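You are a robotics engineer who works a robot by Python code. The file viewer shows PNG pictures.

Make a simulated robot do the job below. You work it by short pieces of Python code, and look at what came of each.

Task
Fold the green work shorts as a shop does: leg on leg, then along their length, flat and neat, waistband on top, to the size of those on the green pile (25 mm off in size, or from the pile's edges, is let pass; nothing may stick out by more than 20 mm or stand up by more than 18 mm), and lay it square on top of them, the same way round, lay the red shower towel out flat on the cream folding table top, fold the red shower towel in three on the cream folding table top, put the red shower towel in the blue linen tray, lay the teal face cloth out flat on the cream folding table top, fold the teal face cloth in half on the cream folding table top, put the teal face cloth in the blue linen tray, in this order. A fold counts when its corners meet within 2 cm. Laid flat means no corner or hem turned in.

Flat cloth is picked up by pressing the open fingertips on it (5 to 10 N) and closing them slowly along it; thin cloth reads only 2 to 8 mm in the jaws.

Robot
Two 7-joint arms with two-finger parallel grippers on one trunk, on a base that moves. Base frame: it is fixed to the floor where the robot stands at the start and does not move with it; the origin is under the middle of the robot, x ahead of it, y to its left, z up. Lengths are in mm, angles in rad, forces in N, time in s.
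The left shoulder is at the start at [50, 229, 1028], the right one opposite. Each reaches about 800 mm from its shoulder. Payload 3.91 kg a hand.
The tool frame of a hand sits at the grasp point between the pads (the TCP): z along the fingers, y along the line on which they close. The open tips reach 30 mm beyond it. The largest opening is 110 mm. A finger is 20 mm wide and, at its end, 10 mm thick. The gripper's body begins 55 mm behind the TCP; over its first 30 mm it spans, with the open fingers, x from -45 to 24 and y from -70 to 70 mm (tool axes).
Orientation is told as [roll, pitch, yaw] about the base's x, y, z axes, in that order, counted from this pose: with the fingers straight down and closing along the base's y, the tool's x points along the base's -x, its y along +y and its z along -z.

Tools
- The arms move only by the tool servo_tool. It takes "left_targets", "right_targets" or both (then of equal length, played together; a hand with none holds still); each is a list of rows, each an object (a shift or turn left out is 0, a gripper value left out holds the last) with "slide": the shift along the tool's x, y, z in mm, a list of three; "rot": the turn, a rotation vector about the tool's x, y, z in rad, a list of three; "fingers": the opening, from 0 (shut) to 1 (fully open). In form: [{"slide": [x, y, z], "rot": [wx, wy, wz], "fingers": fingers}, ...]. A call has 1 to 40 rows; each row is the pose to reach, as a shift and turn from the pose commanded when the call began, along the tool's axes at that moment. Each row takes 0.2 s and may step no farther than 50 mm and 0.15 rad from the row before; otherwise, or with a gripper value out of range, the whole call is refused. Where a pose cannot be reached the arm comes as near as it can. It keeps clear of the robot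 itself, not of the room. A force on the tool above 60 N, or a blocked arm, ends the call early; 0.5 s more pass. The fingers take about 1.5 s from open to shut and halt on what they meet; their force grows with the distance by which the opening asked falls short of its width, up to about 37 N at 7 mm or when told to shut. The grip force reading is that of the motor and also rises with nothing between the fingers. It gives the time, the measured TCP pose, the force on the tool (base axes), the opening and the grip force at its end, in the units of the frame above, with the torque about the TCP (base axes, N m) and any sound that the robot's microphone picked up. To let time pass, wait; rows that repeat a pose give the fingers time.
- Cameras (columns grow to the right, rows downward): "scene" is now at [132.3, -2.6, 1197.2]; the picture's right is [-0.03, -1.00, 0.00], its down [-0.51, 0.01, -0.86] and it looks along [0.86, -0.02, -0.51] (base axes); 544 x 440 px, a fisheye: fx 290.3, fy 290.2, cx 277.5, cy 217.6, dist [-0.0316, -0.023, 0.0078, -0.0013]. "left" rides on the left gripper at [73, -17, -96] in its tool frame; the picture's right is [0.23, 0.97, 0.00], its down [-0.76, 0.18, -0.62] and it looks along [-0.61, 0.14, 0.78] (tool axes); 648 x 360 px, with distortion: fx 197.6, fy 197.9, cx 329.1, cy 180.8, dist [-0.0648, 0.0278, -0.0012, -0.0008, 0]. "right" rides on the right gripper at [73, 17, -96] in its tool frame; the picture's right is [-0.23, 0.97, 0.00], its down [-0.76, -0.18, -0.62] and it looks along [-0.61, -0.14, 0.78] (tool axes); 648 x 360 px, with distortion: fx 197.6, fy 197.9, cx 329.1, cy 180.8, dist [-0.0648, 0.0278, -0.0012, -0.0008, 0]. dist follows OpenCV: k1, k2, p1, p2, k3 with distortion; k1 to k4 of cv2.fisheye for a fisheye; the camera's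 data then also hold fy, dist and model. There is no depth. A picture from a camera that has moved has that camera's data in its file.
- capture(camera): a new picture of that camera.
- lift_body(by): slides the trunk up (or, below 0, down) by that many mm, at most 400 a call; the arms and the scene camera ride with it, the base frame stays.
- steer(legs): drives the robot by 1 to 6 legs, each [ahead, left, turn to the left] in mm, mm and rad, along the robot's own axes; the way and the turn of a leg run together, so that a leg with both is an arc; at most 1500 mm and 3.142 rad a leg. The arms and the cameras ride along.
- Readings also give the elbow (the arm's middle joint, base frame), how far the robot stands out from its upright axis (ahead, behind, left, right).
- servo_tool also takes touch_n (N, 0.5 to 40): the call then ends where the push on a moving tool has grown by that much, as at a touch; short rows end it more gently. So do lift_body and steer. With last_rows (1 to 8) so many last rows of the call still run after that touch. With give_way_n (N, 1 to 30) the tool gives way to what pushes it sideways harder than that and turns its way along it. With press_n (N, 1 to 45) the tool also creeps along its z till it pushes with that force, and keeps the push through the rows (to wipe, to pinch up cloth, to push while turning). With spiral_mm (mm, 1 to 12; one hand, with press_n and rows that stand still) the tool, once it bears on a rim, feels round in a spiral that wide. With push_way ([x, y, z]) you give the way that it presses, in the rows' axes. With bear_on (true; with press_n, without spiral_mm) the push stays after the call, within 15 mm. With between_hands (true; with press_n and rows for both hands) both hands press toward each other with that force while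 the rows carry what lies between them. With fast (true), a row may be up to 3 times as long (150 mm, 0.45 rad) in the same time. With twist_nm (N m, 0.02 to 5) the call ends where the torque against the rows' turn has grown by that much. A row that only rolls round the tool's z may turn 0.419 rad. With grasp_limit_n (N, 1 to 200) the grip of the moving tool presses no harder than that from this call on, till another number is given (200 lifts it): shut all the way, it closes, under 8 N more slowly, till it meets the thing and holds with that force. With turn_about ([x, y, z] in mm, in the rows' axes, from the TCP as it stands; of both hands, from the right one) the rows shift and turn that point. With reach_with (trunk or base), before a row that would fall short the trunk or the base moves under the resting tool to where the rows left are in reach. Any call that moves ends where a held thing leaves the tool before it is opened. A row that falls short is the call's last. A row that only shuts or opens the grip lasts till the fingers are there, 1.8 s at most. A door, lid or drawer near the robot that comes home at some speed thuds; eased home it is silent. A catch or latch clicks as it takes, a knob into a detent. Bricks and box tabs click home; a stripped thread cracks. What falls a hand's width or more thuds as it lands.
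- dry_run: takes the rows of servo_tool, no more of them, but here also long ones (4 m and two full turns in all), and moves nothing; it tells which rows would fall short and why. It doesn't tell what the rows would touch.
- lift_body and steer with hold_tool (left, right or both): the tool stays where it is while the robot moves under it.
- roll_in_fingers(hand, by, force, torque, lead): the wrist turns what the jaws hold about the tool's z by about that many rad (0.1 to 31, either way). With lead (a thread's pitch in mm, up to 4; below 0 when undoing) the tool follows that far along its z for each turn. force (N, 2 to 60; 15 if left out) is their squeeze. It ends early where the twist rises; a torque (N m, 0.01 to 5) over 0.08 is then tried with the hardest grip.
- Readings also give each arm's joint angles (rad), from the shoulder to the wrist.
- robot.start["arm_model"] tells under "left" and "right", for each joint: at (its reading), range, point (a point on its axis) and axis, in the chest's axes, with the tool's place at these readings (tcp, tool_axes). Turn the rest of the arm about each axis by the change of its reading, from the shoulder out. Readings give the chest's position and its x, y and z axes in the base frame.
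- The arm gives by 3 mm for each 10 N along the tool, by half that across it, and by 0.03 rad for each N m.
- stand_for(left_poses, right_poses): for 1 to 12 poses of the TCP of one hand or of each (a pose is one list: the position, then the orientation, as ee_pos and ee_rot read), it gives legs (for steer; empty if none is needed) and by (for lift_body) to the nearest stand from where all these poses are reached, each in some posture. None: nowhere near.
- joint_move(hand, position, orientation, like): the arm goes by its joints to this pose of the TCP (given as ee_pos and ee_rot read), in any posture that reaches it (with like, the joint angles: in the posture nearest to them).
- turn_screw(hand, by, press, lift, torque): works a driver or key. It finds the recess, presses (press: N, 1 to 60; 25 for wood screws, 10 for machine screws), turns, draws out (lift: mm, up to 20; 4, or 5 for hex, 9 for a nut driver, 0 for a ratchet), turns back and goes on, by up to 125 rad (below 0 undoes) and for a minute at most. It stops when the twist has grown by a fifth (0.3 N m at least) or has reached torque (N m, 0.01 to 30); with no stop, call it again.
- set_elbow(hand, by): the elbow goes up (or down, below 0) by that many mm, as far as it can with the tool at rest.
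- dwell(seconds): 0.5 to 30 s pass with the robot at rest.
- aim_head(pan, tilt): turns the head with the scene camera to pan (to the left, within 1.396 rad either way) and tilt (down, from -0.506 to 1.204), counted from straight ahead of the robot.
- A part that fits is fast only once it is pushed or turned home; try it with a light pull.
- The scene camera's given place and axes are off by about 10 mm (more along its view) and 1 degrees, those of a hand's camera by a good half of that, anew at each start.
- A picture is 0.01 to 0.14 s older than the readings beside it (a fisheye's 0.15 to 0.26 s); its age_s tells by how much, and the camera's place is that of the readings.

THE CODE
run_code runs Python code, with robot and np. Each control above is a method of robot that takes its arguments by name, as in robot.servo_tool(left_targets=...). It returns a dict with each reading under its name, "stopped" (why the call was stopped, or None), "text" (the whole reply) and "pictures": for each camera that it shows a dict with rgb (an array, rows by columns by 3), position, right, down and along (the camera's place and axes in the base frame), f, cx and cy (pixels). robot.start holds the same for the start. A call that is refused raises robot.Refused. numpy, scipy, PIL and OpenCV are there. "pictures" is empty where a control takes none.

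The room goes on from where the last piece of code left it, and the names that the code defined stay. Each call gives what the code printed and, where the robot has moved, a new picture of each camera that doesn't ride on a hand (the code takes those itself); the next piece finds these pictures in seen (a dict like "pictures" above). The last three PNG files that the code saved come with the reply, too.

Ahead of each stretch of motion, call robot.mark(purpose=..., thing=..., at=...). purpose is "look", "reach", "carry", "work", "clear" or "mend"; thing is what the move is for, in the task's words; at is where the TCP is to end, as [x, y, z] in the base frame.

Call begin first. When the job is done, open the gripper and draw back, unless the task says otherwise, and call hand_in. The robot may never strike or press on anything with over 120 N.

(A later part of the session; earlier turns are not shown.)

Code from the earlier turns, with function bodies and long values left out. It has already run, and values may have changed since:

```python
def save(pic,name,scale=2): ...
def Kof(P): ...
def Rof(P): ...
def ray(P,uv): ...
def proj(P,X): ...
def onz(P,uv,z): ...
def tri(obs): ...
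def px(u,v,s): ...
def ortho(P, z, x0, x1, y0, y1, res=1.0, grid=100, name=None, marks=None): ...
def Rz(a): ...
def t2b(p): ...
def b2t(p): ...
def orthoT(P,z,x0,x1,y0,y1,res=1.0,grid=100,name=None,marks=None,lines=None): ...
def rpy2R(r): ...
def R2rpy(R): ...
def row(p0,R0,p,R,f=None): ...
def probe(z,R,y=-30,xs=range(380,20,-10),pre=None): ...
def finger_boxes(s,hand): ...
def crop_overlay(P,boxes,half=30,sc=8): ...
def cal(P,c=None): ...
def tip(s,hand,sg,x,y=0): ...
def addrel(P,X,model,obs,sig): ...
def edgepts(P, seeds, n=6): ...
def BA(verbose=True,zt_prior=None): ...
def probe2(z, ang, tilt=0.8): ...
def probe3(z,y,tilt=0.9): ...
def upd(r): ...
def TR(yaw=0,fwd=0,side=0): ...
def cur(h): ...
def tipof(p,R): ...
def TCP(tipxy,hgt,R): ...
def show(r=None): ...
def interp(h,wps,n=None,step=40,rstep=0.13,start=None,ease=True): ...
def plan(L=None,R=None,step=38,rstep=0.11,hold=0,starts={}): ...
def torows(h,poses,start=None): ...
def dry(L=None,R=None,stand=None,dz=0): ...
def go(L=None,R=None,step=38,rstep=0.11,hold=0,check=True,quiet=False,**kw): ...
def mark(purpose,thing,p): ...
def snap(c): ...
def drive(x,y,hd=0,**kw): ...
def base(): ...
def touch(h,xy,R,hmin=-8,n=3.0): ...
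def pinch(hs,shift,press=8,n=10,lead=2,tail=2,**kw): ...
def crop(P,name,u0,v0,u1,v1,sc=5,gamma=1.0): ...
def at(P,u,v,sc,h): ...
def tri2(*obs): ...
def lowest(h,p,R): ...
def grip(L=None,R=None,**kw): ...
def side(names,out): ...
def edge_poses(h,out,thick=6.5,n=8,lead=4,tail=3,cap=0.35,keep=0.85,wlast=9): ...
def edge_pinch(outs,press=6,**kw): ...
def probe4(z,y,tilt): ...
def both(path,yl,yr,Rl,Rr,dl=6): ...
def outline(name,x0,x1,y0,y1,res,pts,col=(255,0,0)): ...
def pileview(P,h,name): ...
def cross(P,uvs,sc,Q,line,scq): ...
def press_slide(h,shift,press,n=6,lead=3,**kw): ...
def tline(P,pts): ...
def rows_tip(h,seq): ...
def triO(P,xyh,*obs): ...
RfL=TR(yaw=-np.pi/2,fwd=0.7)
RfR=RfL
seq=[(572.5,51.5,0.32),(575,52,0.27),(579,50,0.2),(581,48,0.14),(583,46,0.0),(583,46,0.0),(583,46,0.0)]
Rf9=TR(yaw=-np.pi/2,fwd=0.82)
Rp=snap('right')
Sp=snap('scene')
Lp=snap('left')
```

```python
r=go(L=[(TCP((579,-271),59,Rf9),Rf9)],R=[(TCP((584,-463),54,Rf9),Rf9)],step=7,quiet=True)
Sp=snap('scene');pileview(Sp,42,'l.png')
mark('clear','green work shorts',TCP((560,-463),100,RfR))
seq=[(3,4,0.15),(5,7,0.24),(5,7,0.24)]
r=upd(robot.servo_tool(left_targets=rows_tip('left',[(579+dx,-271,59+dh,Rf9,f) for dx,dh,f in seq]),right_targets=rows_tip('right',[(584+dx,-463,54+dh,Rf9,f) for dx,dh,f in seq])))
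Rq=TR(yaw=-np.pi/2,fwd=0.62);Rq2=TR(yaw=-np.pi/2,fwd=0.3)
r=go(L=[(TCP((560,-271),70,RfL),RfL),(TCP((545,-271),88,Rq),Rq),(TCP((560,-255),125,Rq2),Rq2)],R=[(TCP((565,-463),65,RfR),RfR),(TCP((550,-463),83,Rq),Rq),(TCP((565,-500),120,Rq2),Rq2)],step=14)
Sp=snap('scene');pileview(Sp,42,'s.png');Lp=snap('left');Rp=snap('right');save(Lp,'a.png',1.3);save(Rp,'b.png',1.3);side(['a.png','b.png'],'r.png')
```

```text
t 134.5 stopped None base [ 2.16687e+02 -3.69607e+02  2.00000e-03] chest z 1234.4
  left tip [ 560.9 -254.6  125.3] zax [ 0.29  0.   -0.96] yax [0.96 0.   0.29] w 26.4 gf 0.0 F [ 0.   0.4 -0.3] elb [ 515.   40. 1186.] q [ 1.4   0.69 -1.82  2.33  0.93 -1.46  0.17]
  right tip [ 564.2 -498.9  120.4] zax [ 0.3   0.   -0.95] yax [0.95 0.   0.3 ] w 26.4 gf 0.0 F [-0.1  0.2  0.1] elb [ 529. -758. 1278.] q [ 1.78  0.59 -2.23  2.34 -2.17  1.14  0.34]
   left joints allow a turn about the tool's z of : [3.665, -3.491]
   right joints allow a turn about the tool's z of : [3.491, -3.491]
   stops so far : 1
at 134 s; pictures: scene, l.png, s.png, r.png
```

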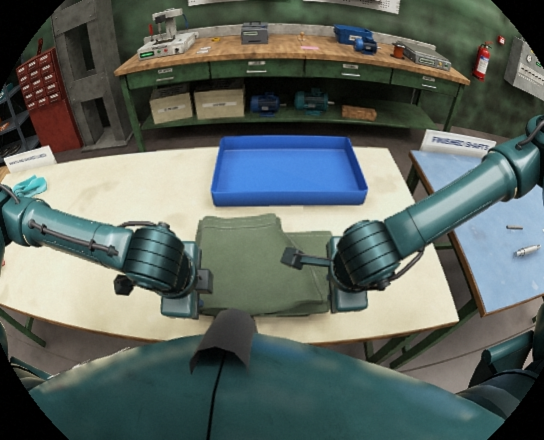

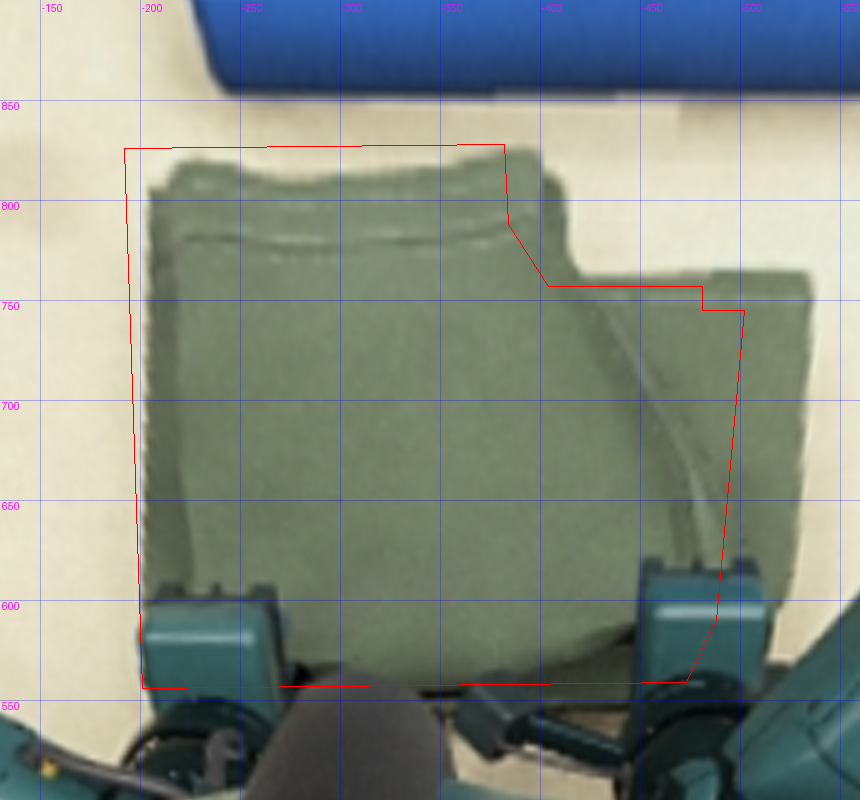

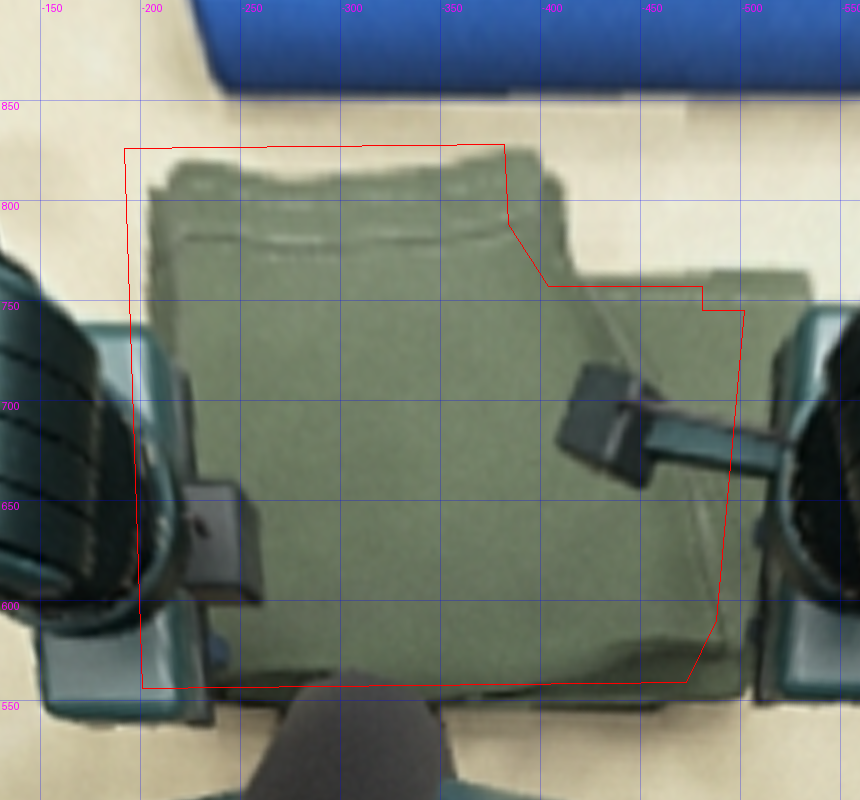

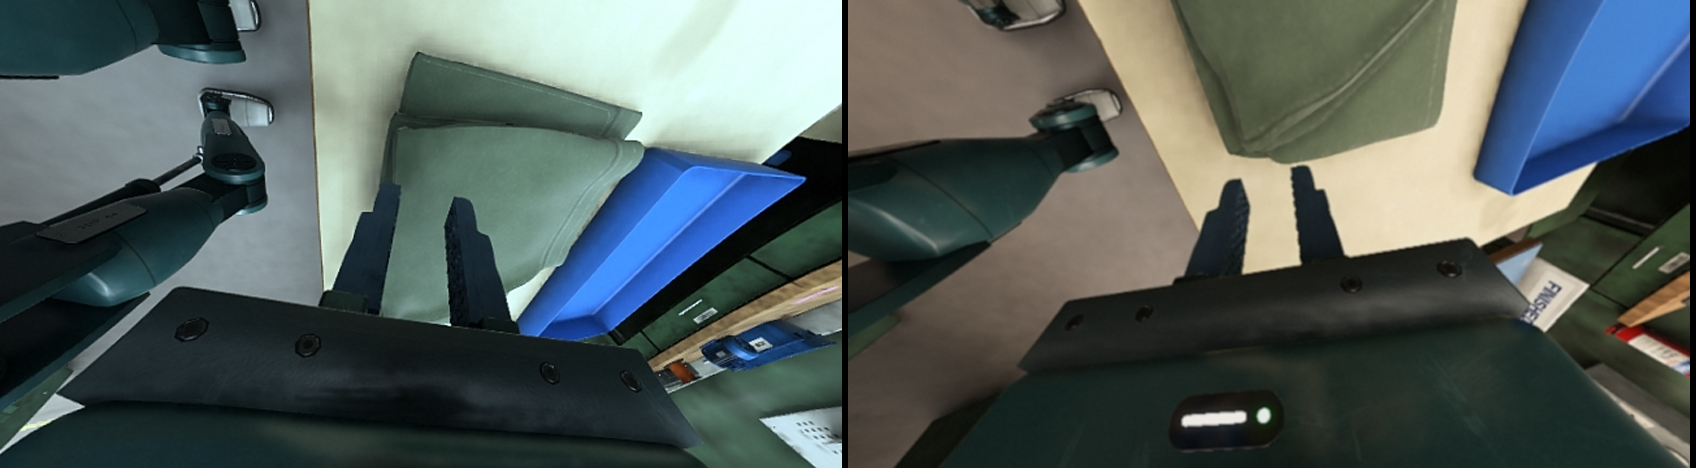

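```python
Rpush=TR(side=0.8);Rm=TR(yaw=-0.7,side=0.4,fwd=0.1);Rv=TR()
mark('mend','green pile',TCP((685,-505),21,Rpush))
r=go(R=[(TCP((620,-560),100,Rm),Rm,0.1),(TCP((680,-572),45,Rpush),Rpush,0.0),(TCP((685,-550),21,Rpush),Rpush,0.0)],
     L=[(TCP((590,-245),125,TR(yaw=-0.8,fwd=0.1)),TR(yaw=-0.8,fwd=0.1),0.3),(TCP((605,-255),110,Rv),Rv,0.33),(TCP((608,-262),100,Rv),Rv,0.33)],step=25,rstep=0.125)
Rp=snap('right');save(Rp,'r.png');Sp=snap('scene');pileview(Sp,42,'s.png')
```

```text
NOT MOVED: right hand would fall short: row 16 (row 16: joint 7 at its end (1 is at the shoulder); short by 7.0 mm and 0.0 rad; another posture of the arm reaches the last pose; with reach_with the robot looks for a place from which the rows are in reach)
Traceback (most recent call last):
  File "code71", line 4, in <module>
    r=go(R=[(TCP((620,-560),100,Rm),Rm,0.1),(TCP((680,-572),45,Rpush),Rpush,0.0),(TCP((685,-550),21,Rpush),Rpush,0.0)],
  File "code11", line 77, in go
    if 'short' in t: print('NOT MOVED:',t);raise RuntimeError('dry run')
                                           ^^^^^^^^^^^^^^^^^^^^^^^^^^^^^
RuntimeError: dry run
at 134 s; pictures: scene
```

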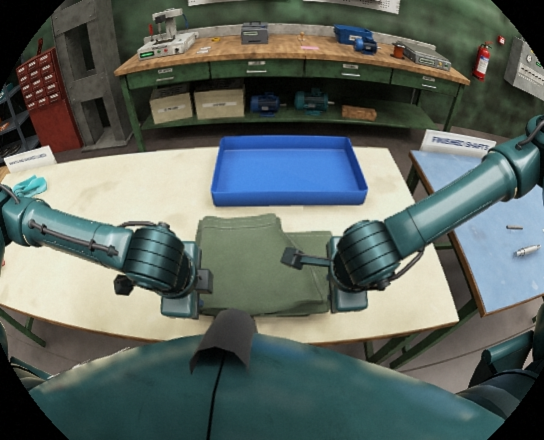

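```python
Rpush=TR(yaw=-np.pi/2,side=0.75);Rm=TR(yaw=-np.pi/2,side=0.4,fwd=0.1)
r=go(R=[(TCP((620,-560),100,Rm),Rm,0.1),(TCP((680,-572),45,Rpush),Rpush,0.0),(TCP((685,-552),21,Rpush),Rpush,0.0)],
     L=[(TCP((590,-245),125,TR(yaw=-0.8,fwd=0.1)),TR(yaw=-0.8,fwd=0.1),0.3),(TCP((605,-250),112,TR(yaw=-0.3)),TR(yaw=-0.3),0.33),(TCP((608,-250),105,Rv),Rv,0.33)],step=25,rstep=0.125)
Rp=snap('right');save(Rp,'r.png');Sp=snap('scene');pileview(Sp,42,'s.png');Lp=snap('left');save(Lp,'l.png')
```

```text
t 137.8 stopped None base [ 2.16634e+02 -3.69738e+02  2.00000e-03] chest z 1234.4
  left tip [ 607.9 -250.4  105.3] zax [-0. -0. -1.] yax [-0.  1. -0.] w 35.4 gf 0.1 F [-0.   0.3 -0.2] elb [ 510.   33. 1148.] q [ 1.23  0.66 -1.54  1.95  1.25 -1.5   1.3 ]
  right tip [ 685.1 -553.5   20.1] zax [-0.    0.68 -0.74] yax [ 1. -0. -0.] w 0.0 gf 28.2 F [-0.5  0.1 -0.2] elb [ 465. -820. 1145.] q [ 1.17  0.85 -1.81  1.34 -0.79  0.78 -1.63]
   left joints allow a turn about the tool's z of : [4.363, -1.745]
   right joints allow a turn about the tool's z of : [5.061, -1.396]
   stops so far : 1
at 138 s; pictures: scene, r.png, s.png, l.png
```

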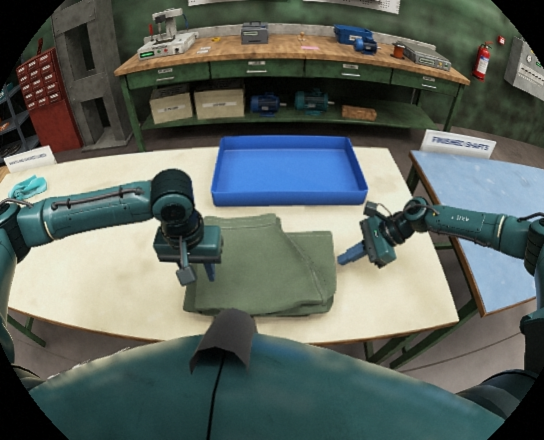

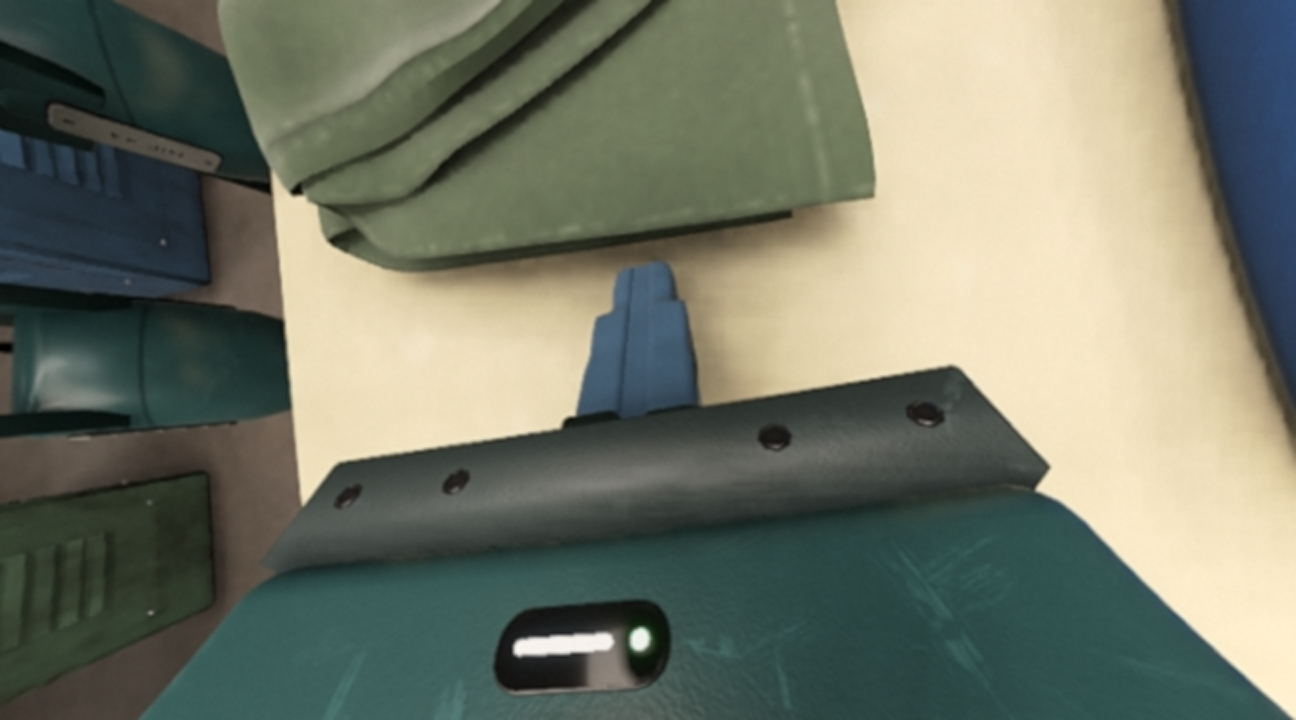

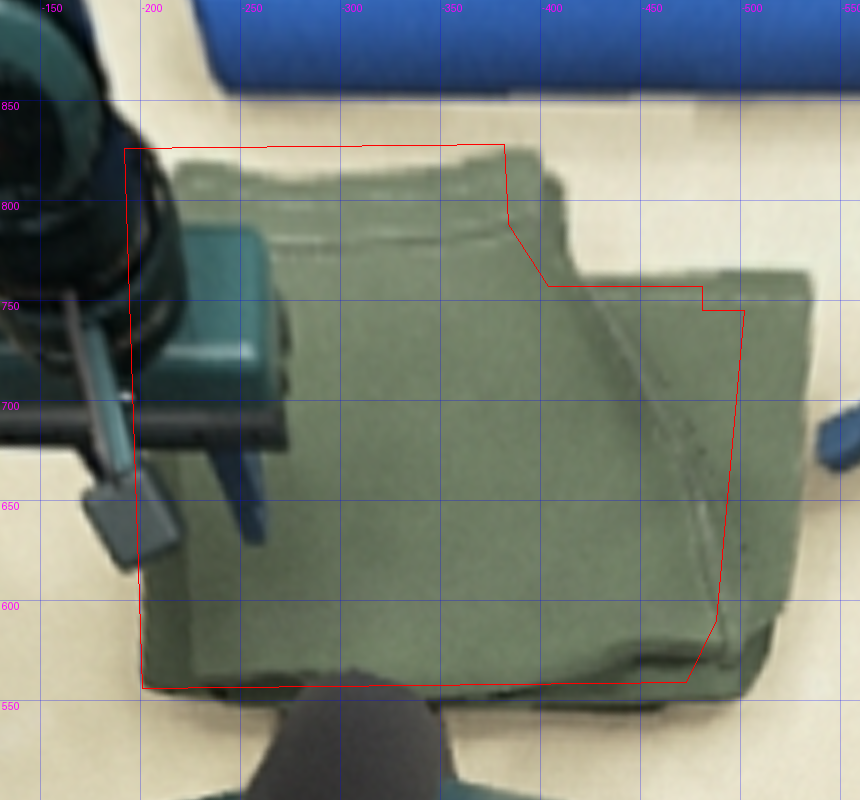

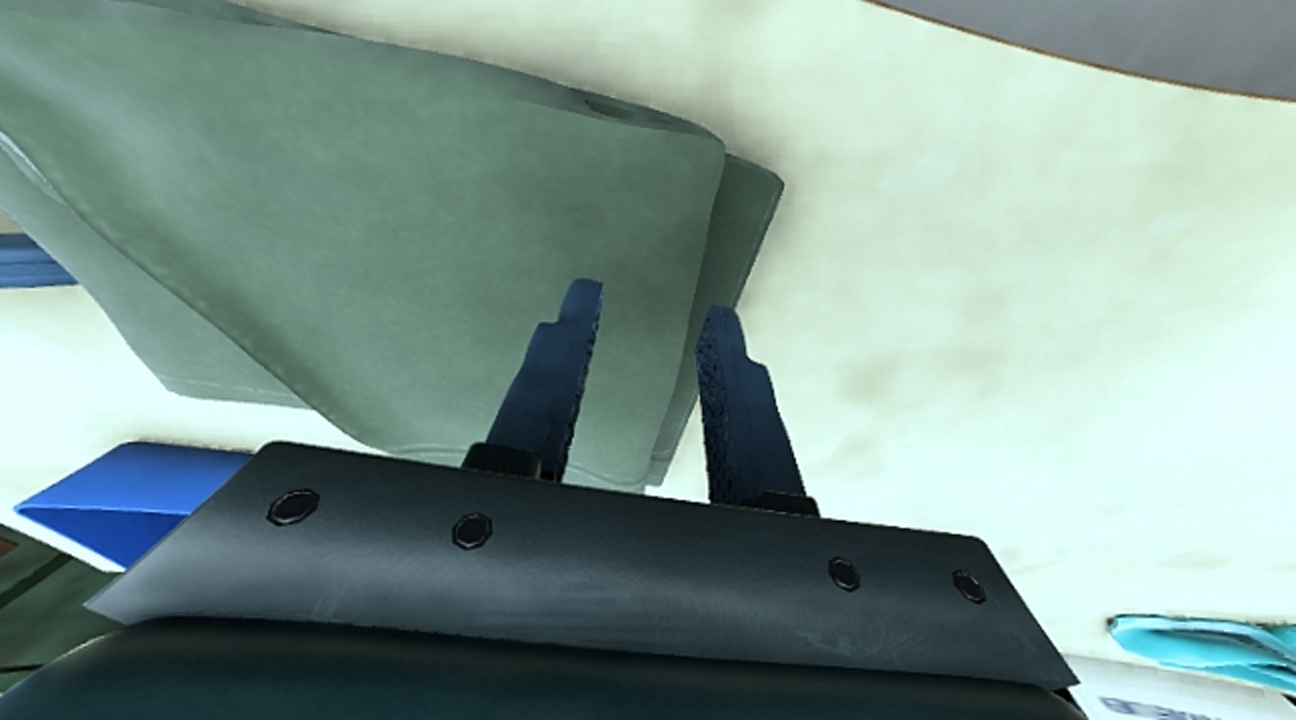

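```python
r=go(R=[(TCP((685,-522),20,Rpush),Rpush)],step=5,touch_n=2.0)
y0=tipof(*cur('right'))[1]
r=go(R=[(TCP((685,y0+26),20,Rpush),Rpush)],step=6)
Rp=snap('right');save(Rp,'r.png');Sp=snap('scene');pileview(Sp,42,'s.png');Lp=snap('left');save(Lp,'l.png')
```

```text
t 139.0 stopped stopped in row 4 (right hand): the force on the tool changed by as much as was asked; the commanded pose now lies on the row's line, as far along as the tool got base [ 2.16396e+02 -3.69946e+02  2.00000e-03] chest z 1234.6
  left tip [ 607.9 -250.4  105.4] zax [-0. -0. -1.] yax [ 0.  1. -0.] w 35.4 gf 0.0 F [ 0.   0.4 -0.1] elb [ 510.   33. 1148.] q [ 1.23  0.66 -1.54  1.95  1.25 -1.5   1.3 ]
  right tip [ 685.5 -546.7   20.3] zax [-0.    0.68 -0.74] yax [ 1. -0. -0.] w 0.0 gf 29.2 F [-0.6  0.1 -0.3] elb [ 469. -817. 1148.] q [ 1.19  0.84 -1.84  1.35 -0.77  0.76 -1.62]
   right joints allow a turn about the tool's z of : [5.061, -1.571]
   stops so far : 1
   stopped in row 4 (right hand) : the force on the tool changed by as much as was asked; the commanded pose now lies on the row's line, as far along as the tool got
t 140.2 stopped None base [ 2.16381e+02 -3.70169e+02  2.00000e-03] chest z 1234.6
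  left tip [ 607.9 -250.5  105.4] zax [ 0.  0. -1.] yax [0. 1. 0.] w 35.4 gf 0.1 F [ 0.1  0.6 -0.3] elb [ 510.   33. 1148.] q [ 1.23  0.66 -1.54  1.95  1.25 -1.5   1.3 ]
  right tip [ 685.4 -522.8   19.5] zax [ 0.    0.68 -0.73] yax [ 1. -0. -0.] w 0.0 gf 28.8 F [-0.3 -2.9 -0.1] elb [ 477. -808. 1145.] q [ 1.19  0.8  -1.85  1.37 -0.79  0.72 -1.57]
   right joints allow a turn about the tool's z of : [5.061, -1.571]
   stops so far : 1
at 140 s; pictures: scene, r.png, s.png, l.png
```

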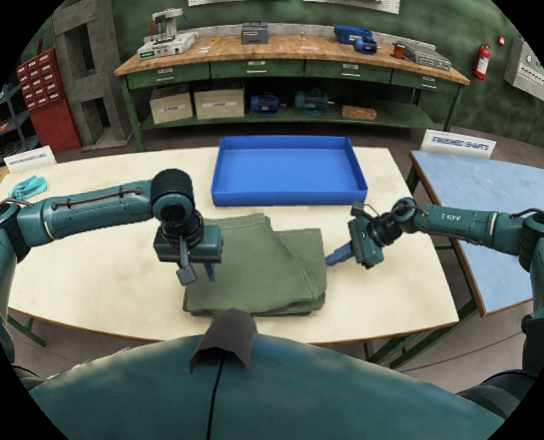

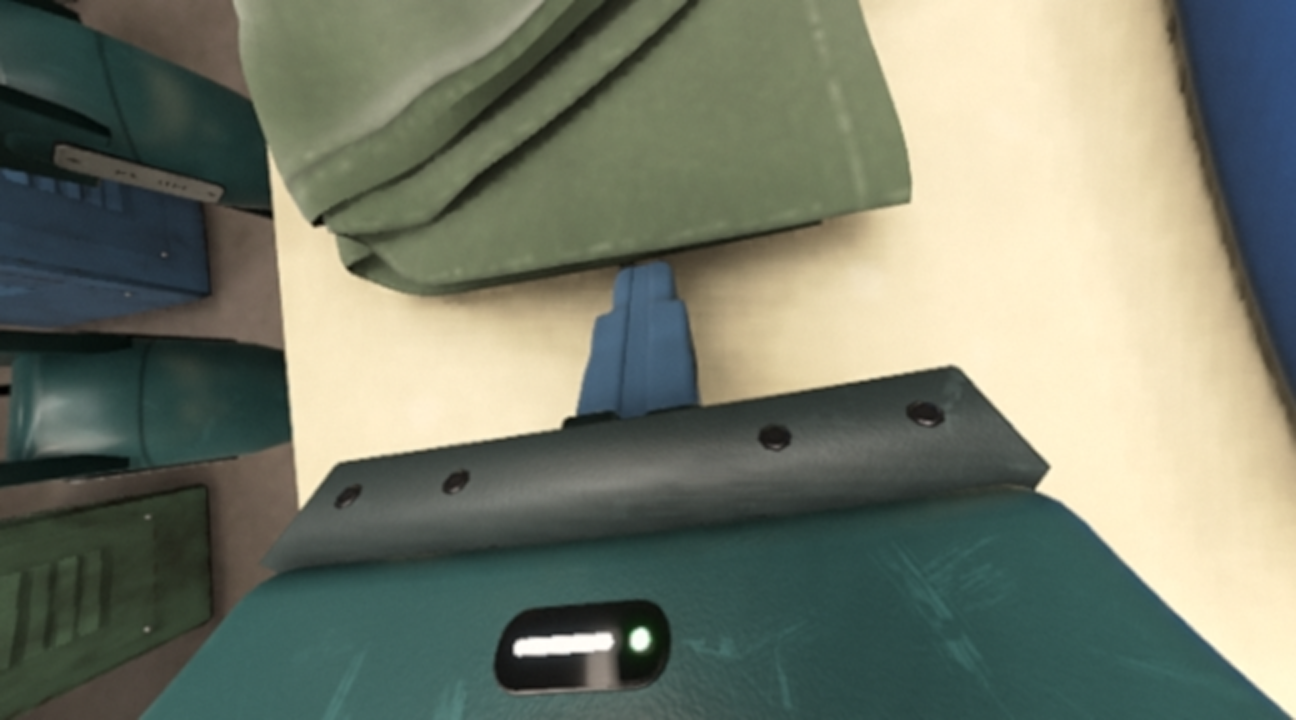

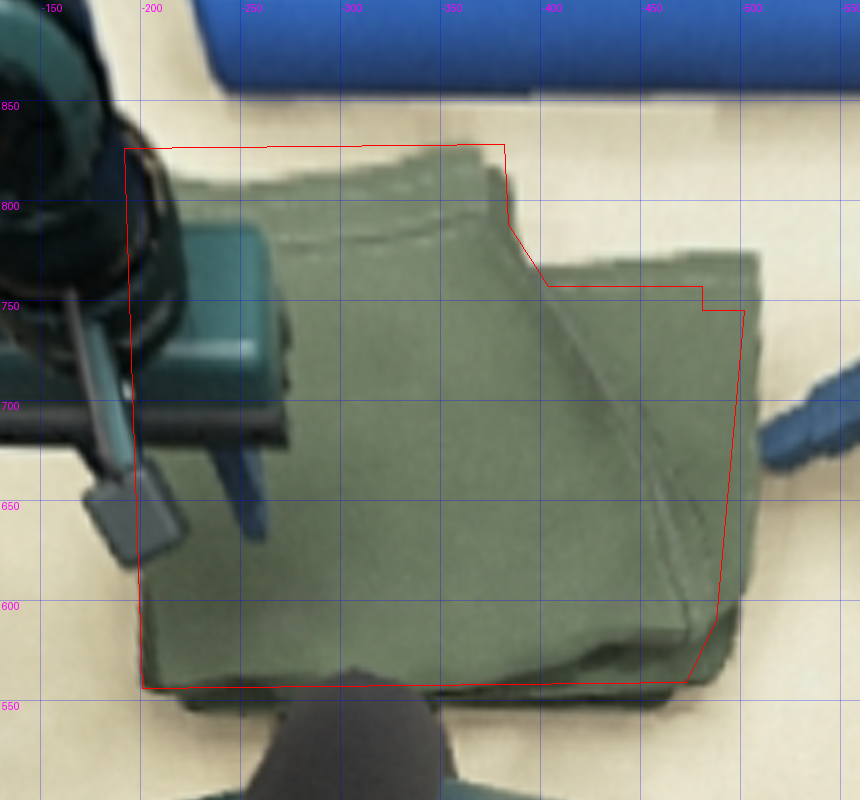

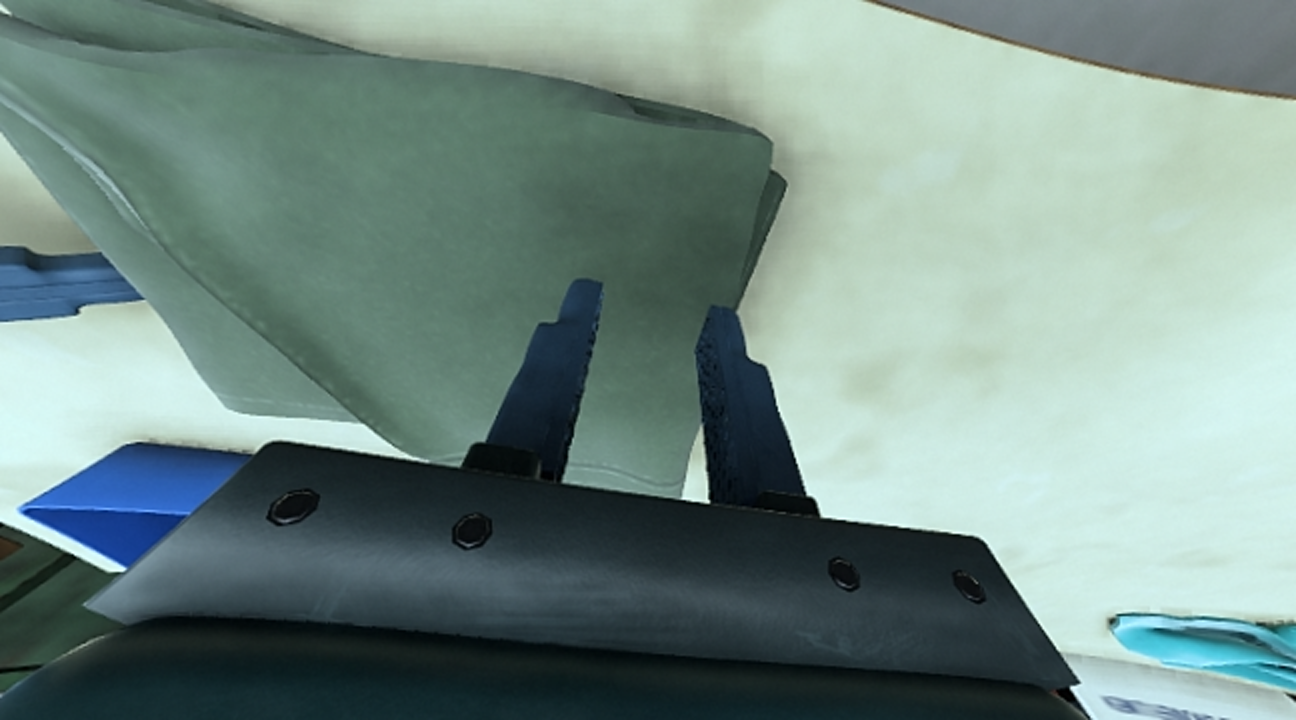

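```python
r=go(R=[(TCP((670,-529),20,Rpush),Rpush),(TCP((622,-531),20,Rpush),Rpush)],step=20,quiet=True)
r=go(R=[(TCP((620,-505),20,Rpush),Rpush)],step=5,touch_n=2.0,quiet=True)
y0=tipof(*cur('right'))[1];print(y0,r['stopped'])
r=go(R=[(TCP((620,y0+8),20,Rpush),Rpush)],step=4,quiet=True)
Rm=TR(yaw=-0.9,side=0.4)
mark('work','green work shorts',TCP((615,-450),85,Rv))
r=go(R=[(TCP((618,-535),45,Rpush),Rpush,0.0),(TCP((615,-500),100,Rm),Rm,0.15),(TCP((612,-452),95,Rv),Rv,0.25)],step=25,rstep=0.125)
Rp=snap('right');save(Rp,'r.png');Sp=snap('scene');pileview(Sp,42,'s.png');Lp=snap('left');save(Lp,'l.png')
```

```text
-520.3172078233678 stopped in row 4 (right hand): the force on the tool changed by as much as was asked; the commanded pose now lies on the row's line, as far along as the tool got
t 147.9 stopped None base [ 2.16342e+02 -3.70077e+02  2.00000e-03] chest z 1234.7
  left tip [ 607.9 -250.5  105.4] zax [ 0.  0. -1.] yax [0. 1. 0.] w 35.4 gf 0.0 F [0.1 0.6 0.2] elb [ 510.   32. 1150.] q [ 1.24  0.66 -1.55  1.95  1.25 -1.49  1.3 ]
  right tip [ 611.2 -450.9   94.9] zax [ 0. -0. -1.] yax [-0.  1. -0.] w 27.7 gf 0.1 F [-0.2  0.   0. ] elb [ 556. -708. 1256.] q [ 1.68  0.41 -2.11  1.87 -1.62  1.07 -1.7 ]
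   right joints allow a turn about the tool's z of : [4.712, -1.222]
   stops so far : 1
at 148 s; pictures: scene, r.png, s.png, l.png
```

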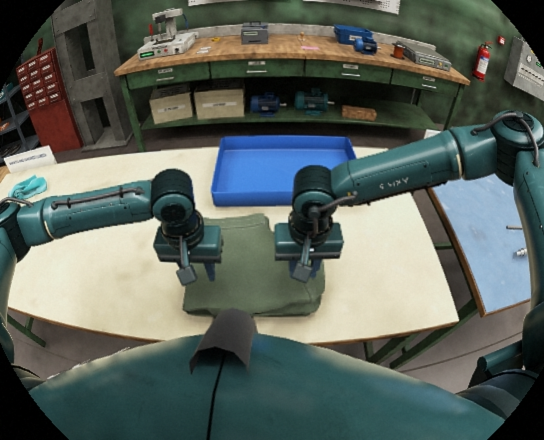

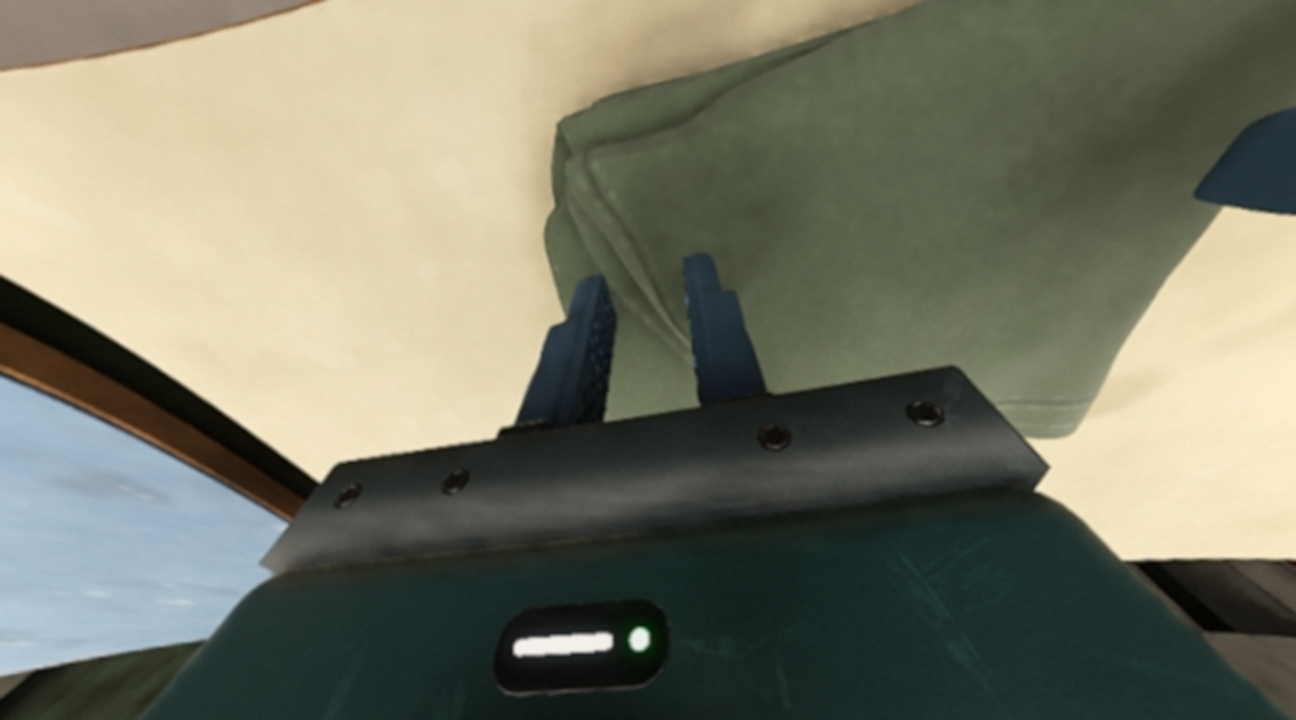

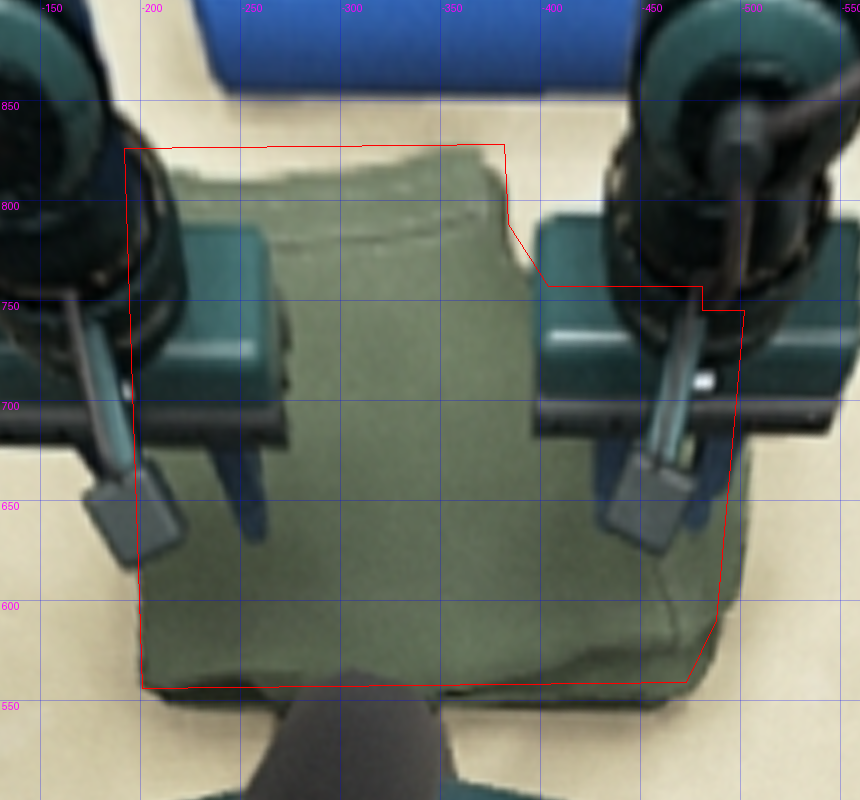

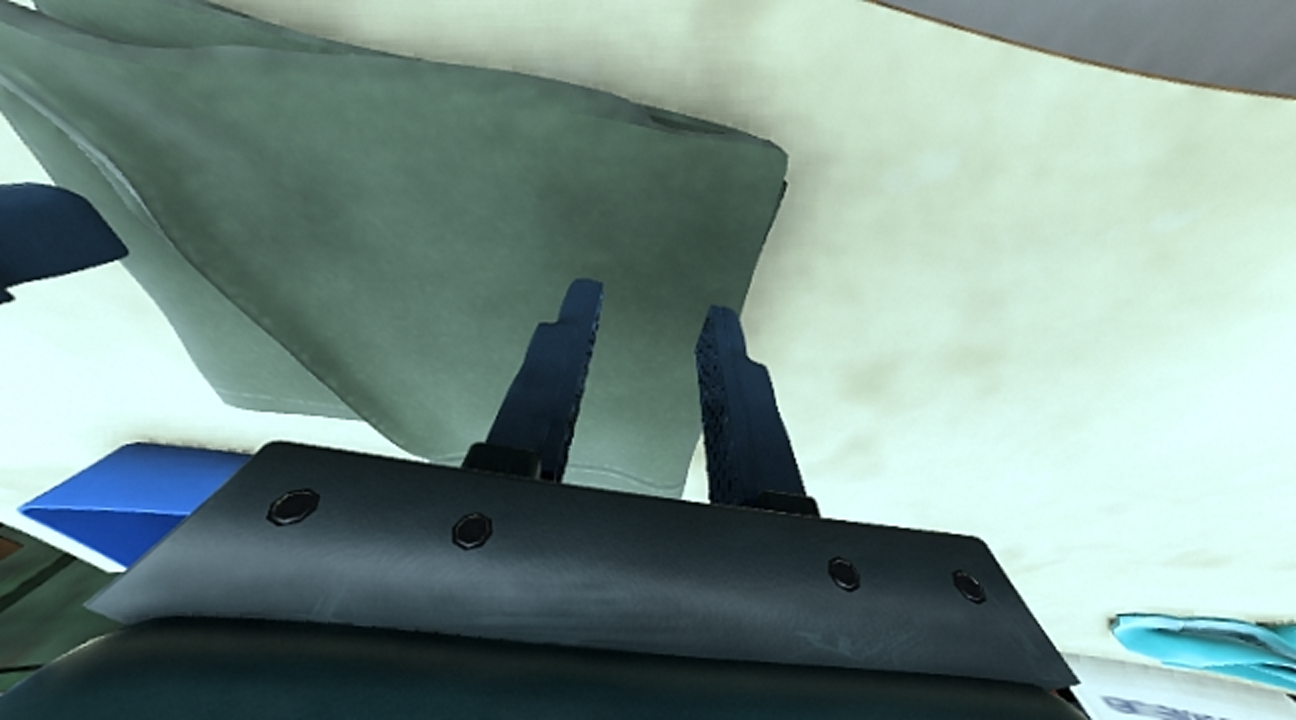

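```python
def press2(press,lead=5,hs=('left','right')):
    a={h+'_targets':[{'slide':[0,0,0],'rot':[0,0,0]}]*lead for h in hs}
    r=upd(robot.servo_tool(press_n=press,**a));return r
mark('work','green work shorts',TCP((574,-440),44,Rv))
r=go(L=[(TCP((612,-240),58,Rv),Rv),(TCP((600,-240),54,Rv),Rv),(TCP((572,-240),54,Rv),Rv)],R=[(TCP((618,-440),54,Rv),Rv),(TCP((606,-440),50,Rv),Rv),(TCP((576,-440),50,Rv),Rv)],step=12)
r=press2(15,5);show()
r=go(L=[(TCP((572,-240),70,Rv),Rv),(TCP((590,-200),135,Rv),Rv)],R=[(TCP((576,-440),66,Rv),Rv),(TCP((590,-480),130,Rv),Rv)],step=25,quiet=True)
Rp=snap('right');save(Rp,'r.png');Sp=snap('scene');pileview(Sp,42,'s.png');Lp=snap('left');save(Lp,'l.png')
```

```text
t 149.9 stopped None base [ 2.16396e+02 -3.69946e+02  2.00000e-03] chest z 1234.9
  left tip [ 572.2 -239.8   54.1] zax [ 0. -0. -1.] yax [0. 1. 0.] w 35.4 gf 0.0 F [0.6 0.3 0.8] elb [ 490.   44. 1124.] q [ 1.11  0.71 -1.61  2.01  1.1  -1.42  1.35]
  right tip [ 575.8 -439.7   50.8] zax [ 0.  0. -1.] yax [-0.  1.  0.] w 27.7 gf 0.0 F [ 0.2 -0.1  0.4] elb [ 562. -691. 1231.] q [ 1.6   0.35 -2.17  1.9  -1.77  1.   -1.55]
   left joints allow a turn about the tool's z of : [4.538, -1.745]
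   right joints allow a turn about the tool's z of : [4.712, -1.396]
   stops so far : 1
t 151.2 stopped None base [ 2.14650e+02 -3.69921e+02  2.00000e-03] chest z 1235.0
  left tip [ 572.4 -240.4   47.3] zax [ 0.   -0.01 -1.  ] yax [ 0.    1.   -0.01] w 35.2 gf 0.0 F [ 0.1  1.8 14.3] elb [ 489.   44. 1121.] q [ 1.1   0.7  -1.62  2.    1.09 -1.4   1.34]
  right tip [ 576.1 -439.4   41.3] zax [ 0.  0. -1.] yax [0. 1. 0.] w 27.8 gf 0.6 F [-0.7 -1.7 14.3] elb [ 562. -690. 1224.] q [ 1.57  0.35 -2.18  1.88 -1.78  0.99 -1.54]
   left_mean force : [0.96, 0.67, 7.46]
   right_mean force : [-0.56, -0.88, 8.02]
   left joints allow a turn about the tool's z of : [4.538, -2.269]
   right joints allow a turn about the tool's z of : [4.712, -1.396]
   stops so far : 1
at 153 s; pictures: scene, r.png, s.png, l.png
```

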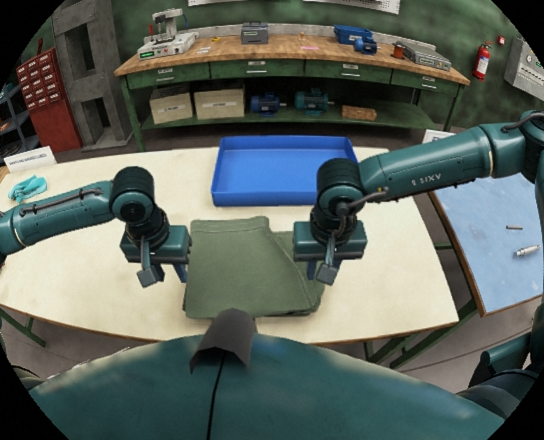

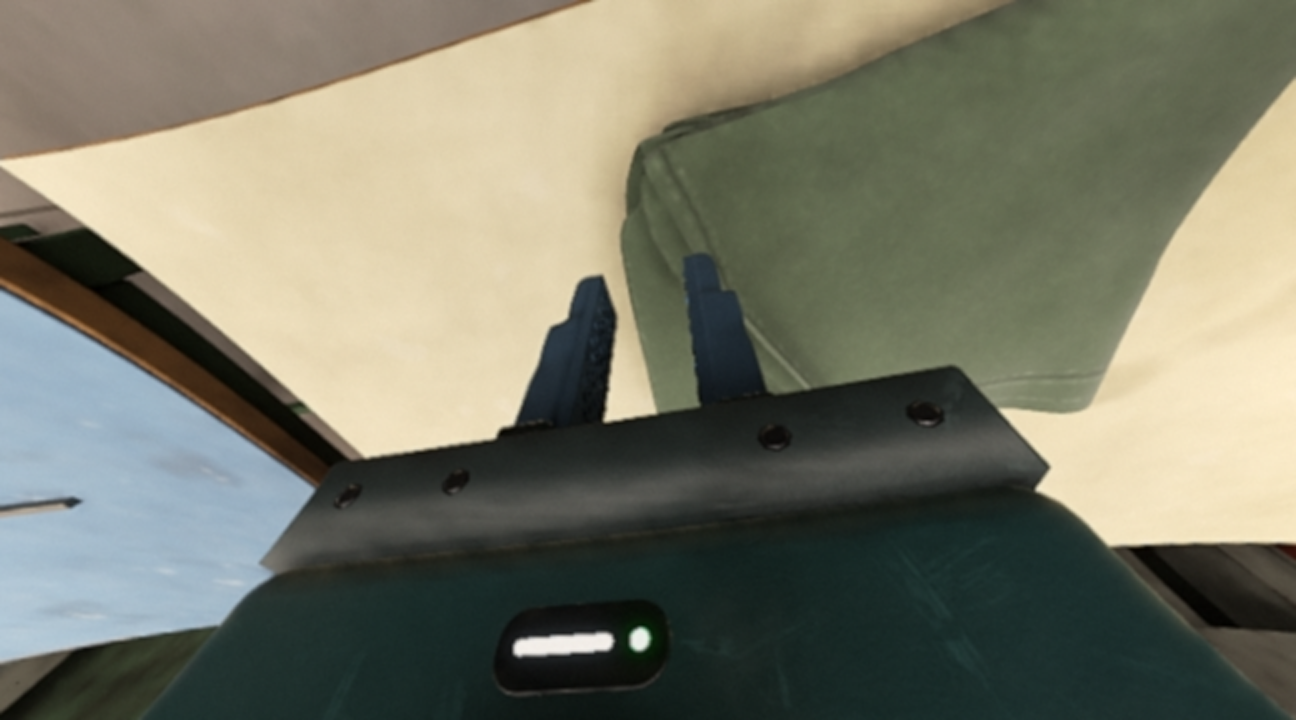

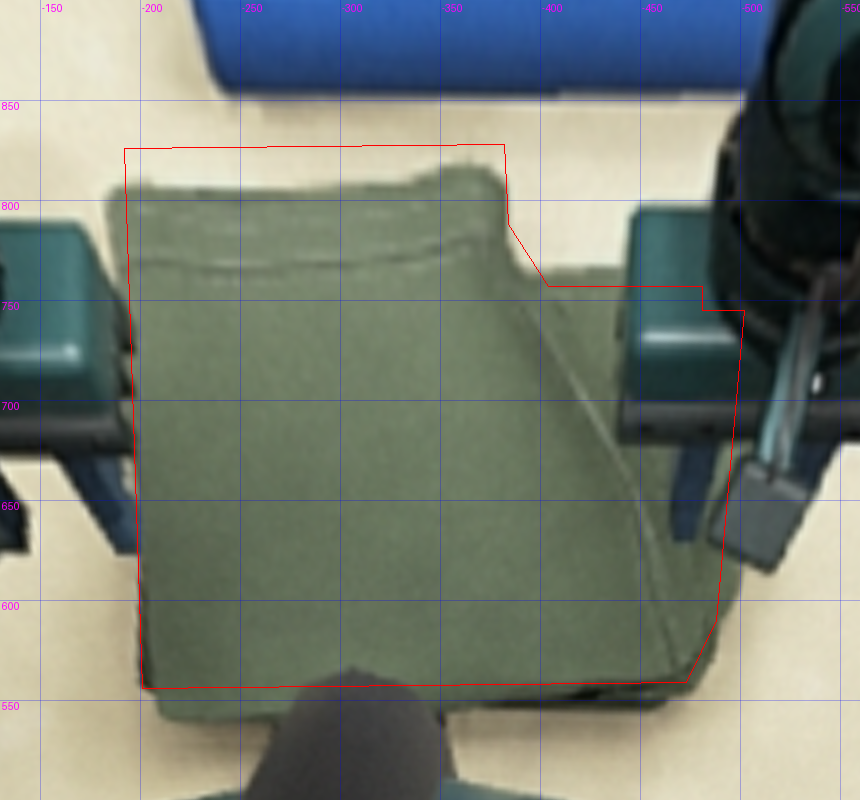

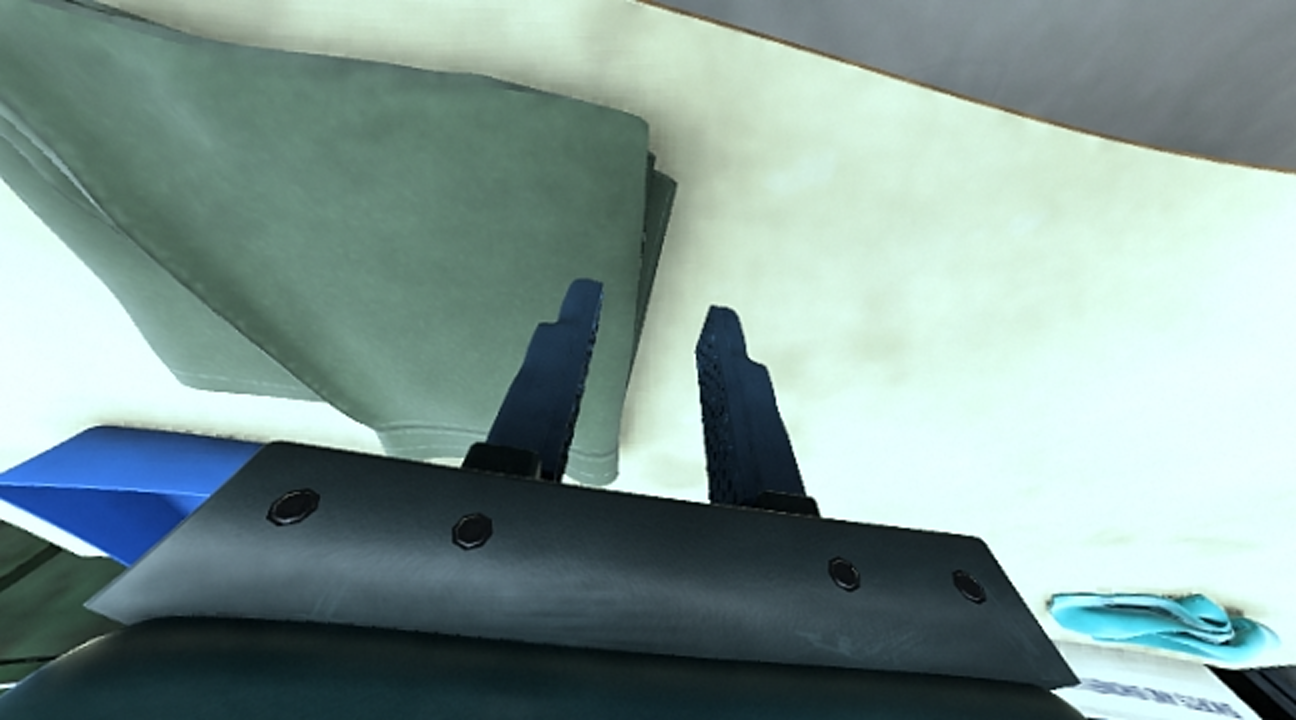

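```python
show()
Ps=snap('scene'); Pl=snap('left'); Pr=snap('right')
save(Ps,'s.png',2); save(Pl,'l.png',2); save(Pr,'r.png',2)
```

```text
t 152.7 stopped None base [ 2.16372e+02 -3.69631e+02  2.00000e-03] chest z 1234.8
  left tip [ 589.7 -199.6  130.1] zax [-0.  0. -1.] yax [-0.  1.  0.] w 35.4 gf 0.1 F [ 0.2  0.2 -0.2] elb [ 476.   78. 1163.] q [ 1.23  0.84 -1.49  2.09  1.29 -1.53  1.25]
  right tip [ 590.3 -480.4  124.3] zax [-0. -0. -1.] yax [ 0.  1. -0.] w 27.7 gf 0.0 F [-0.4 -0.3  0. ] elb [ 538. -744. 1276.] q [ 1.76  0.54 -2.11  2.02 -1.61  1.11 -1.69]
   left joints allow a turn about the tool's z of : [4.189, -1.745]
   right joints allow a turn about the tool's z of : [4.712, -1.222]
   stops so far : 1
at 153 s; pictures: s.png, l.png, r.png
```

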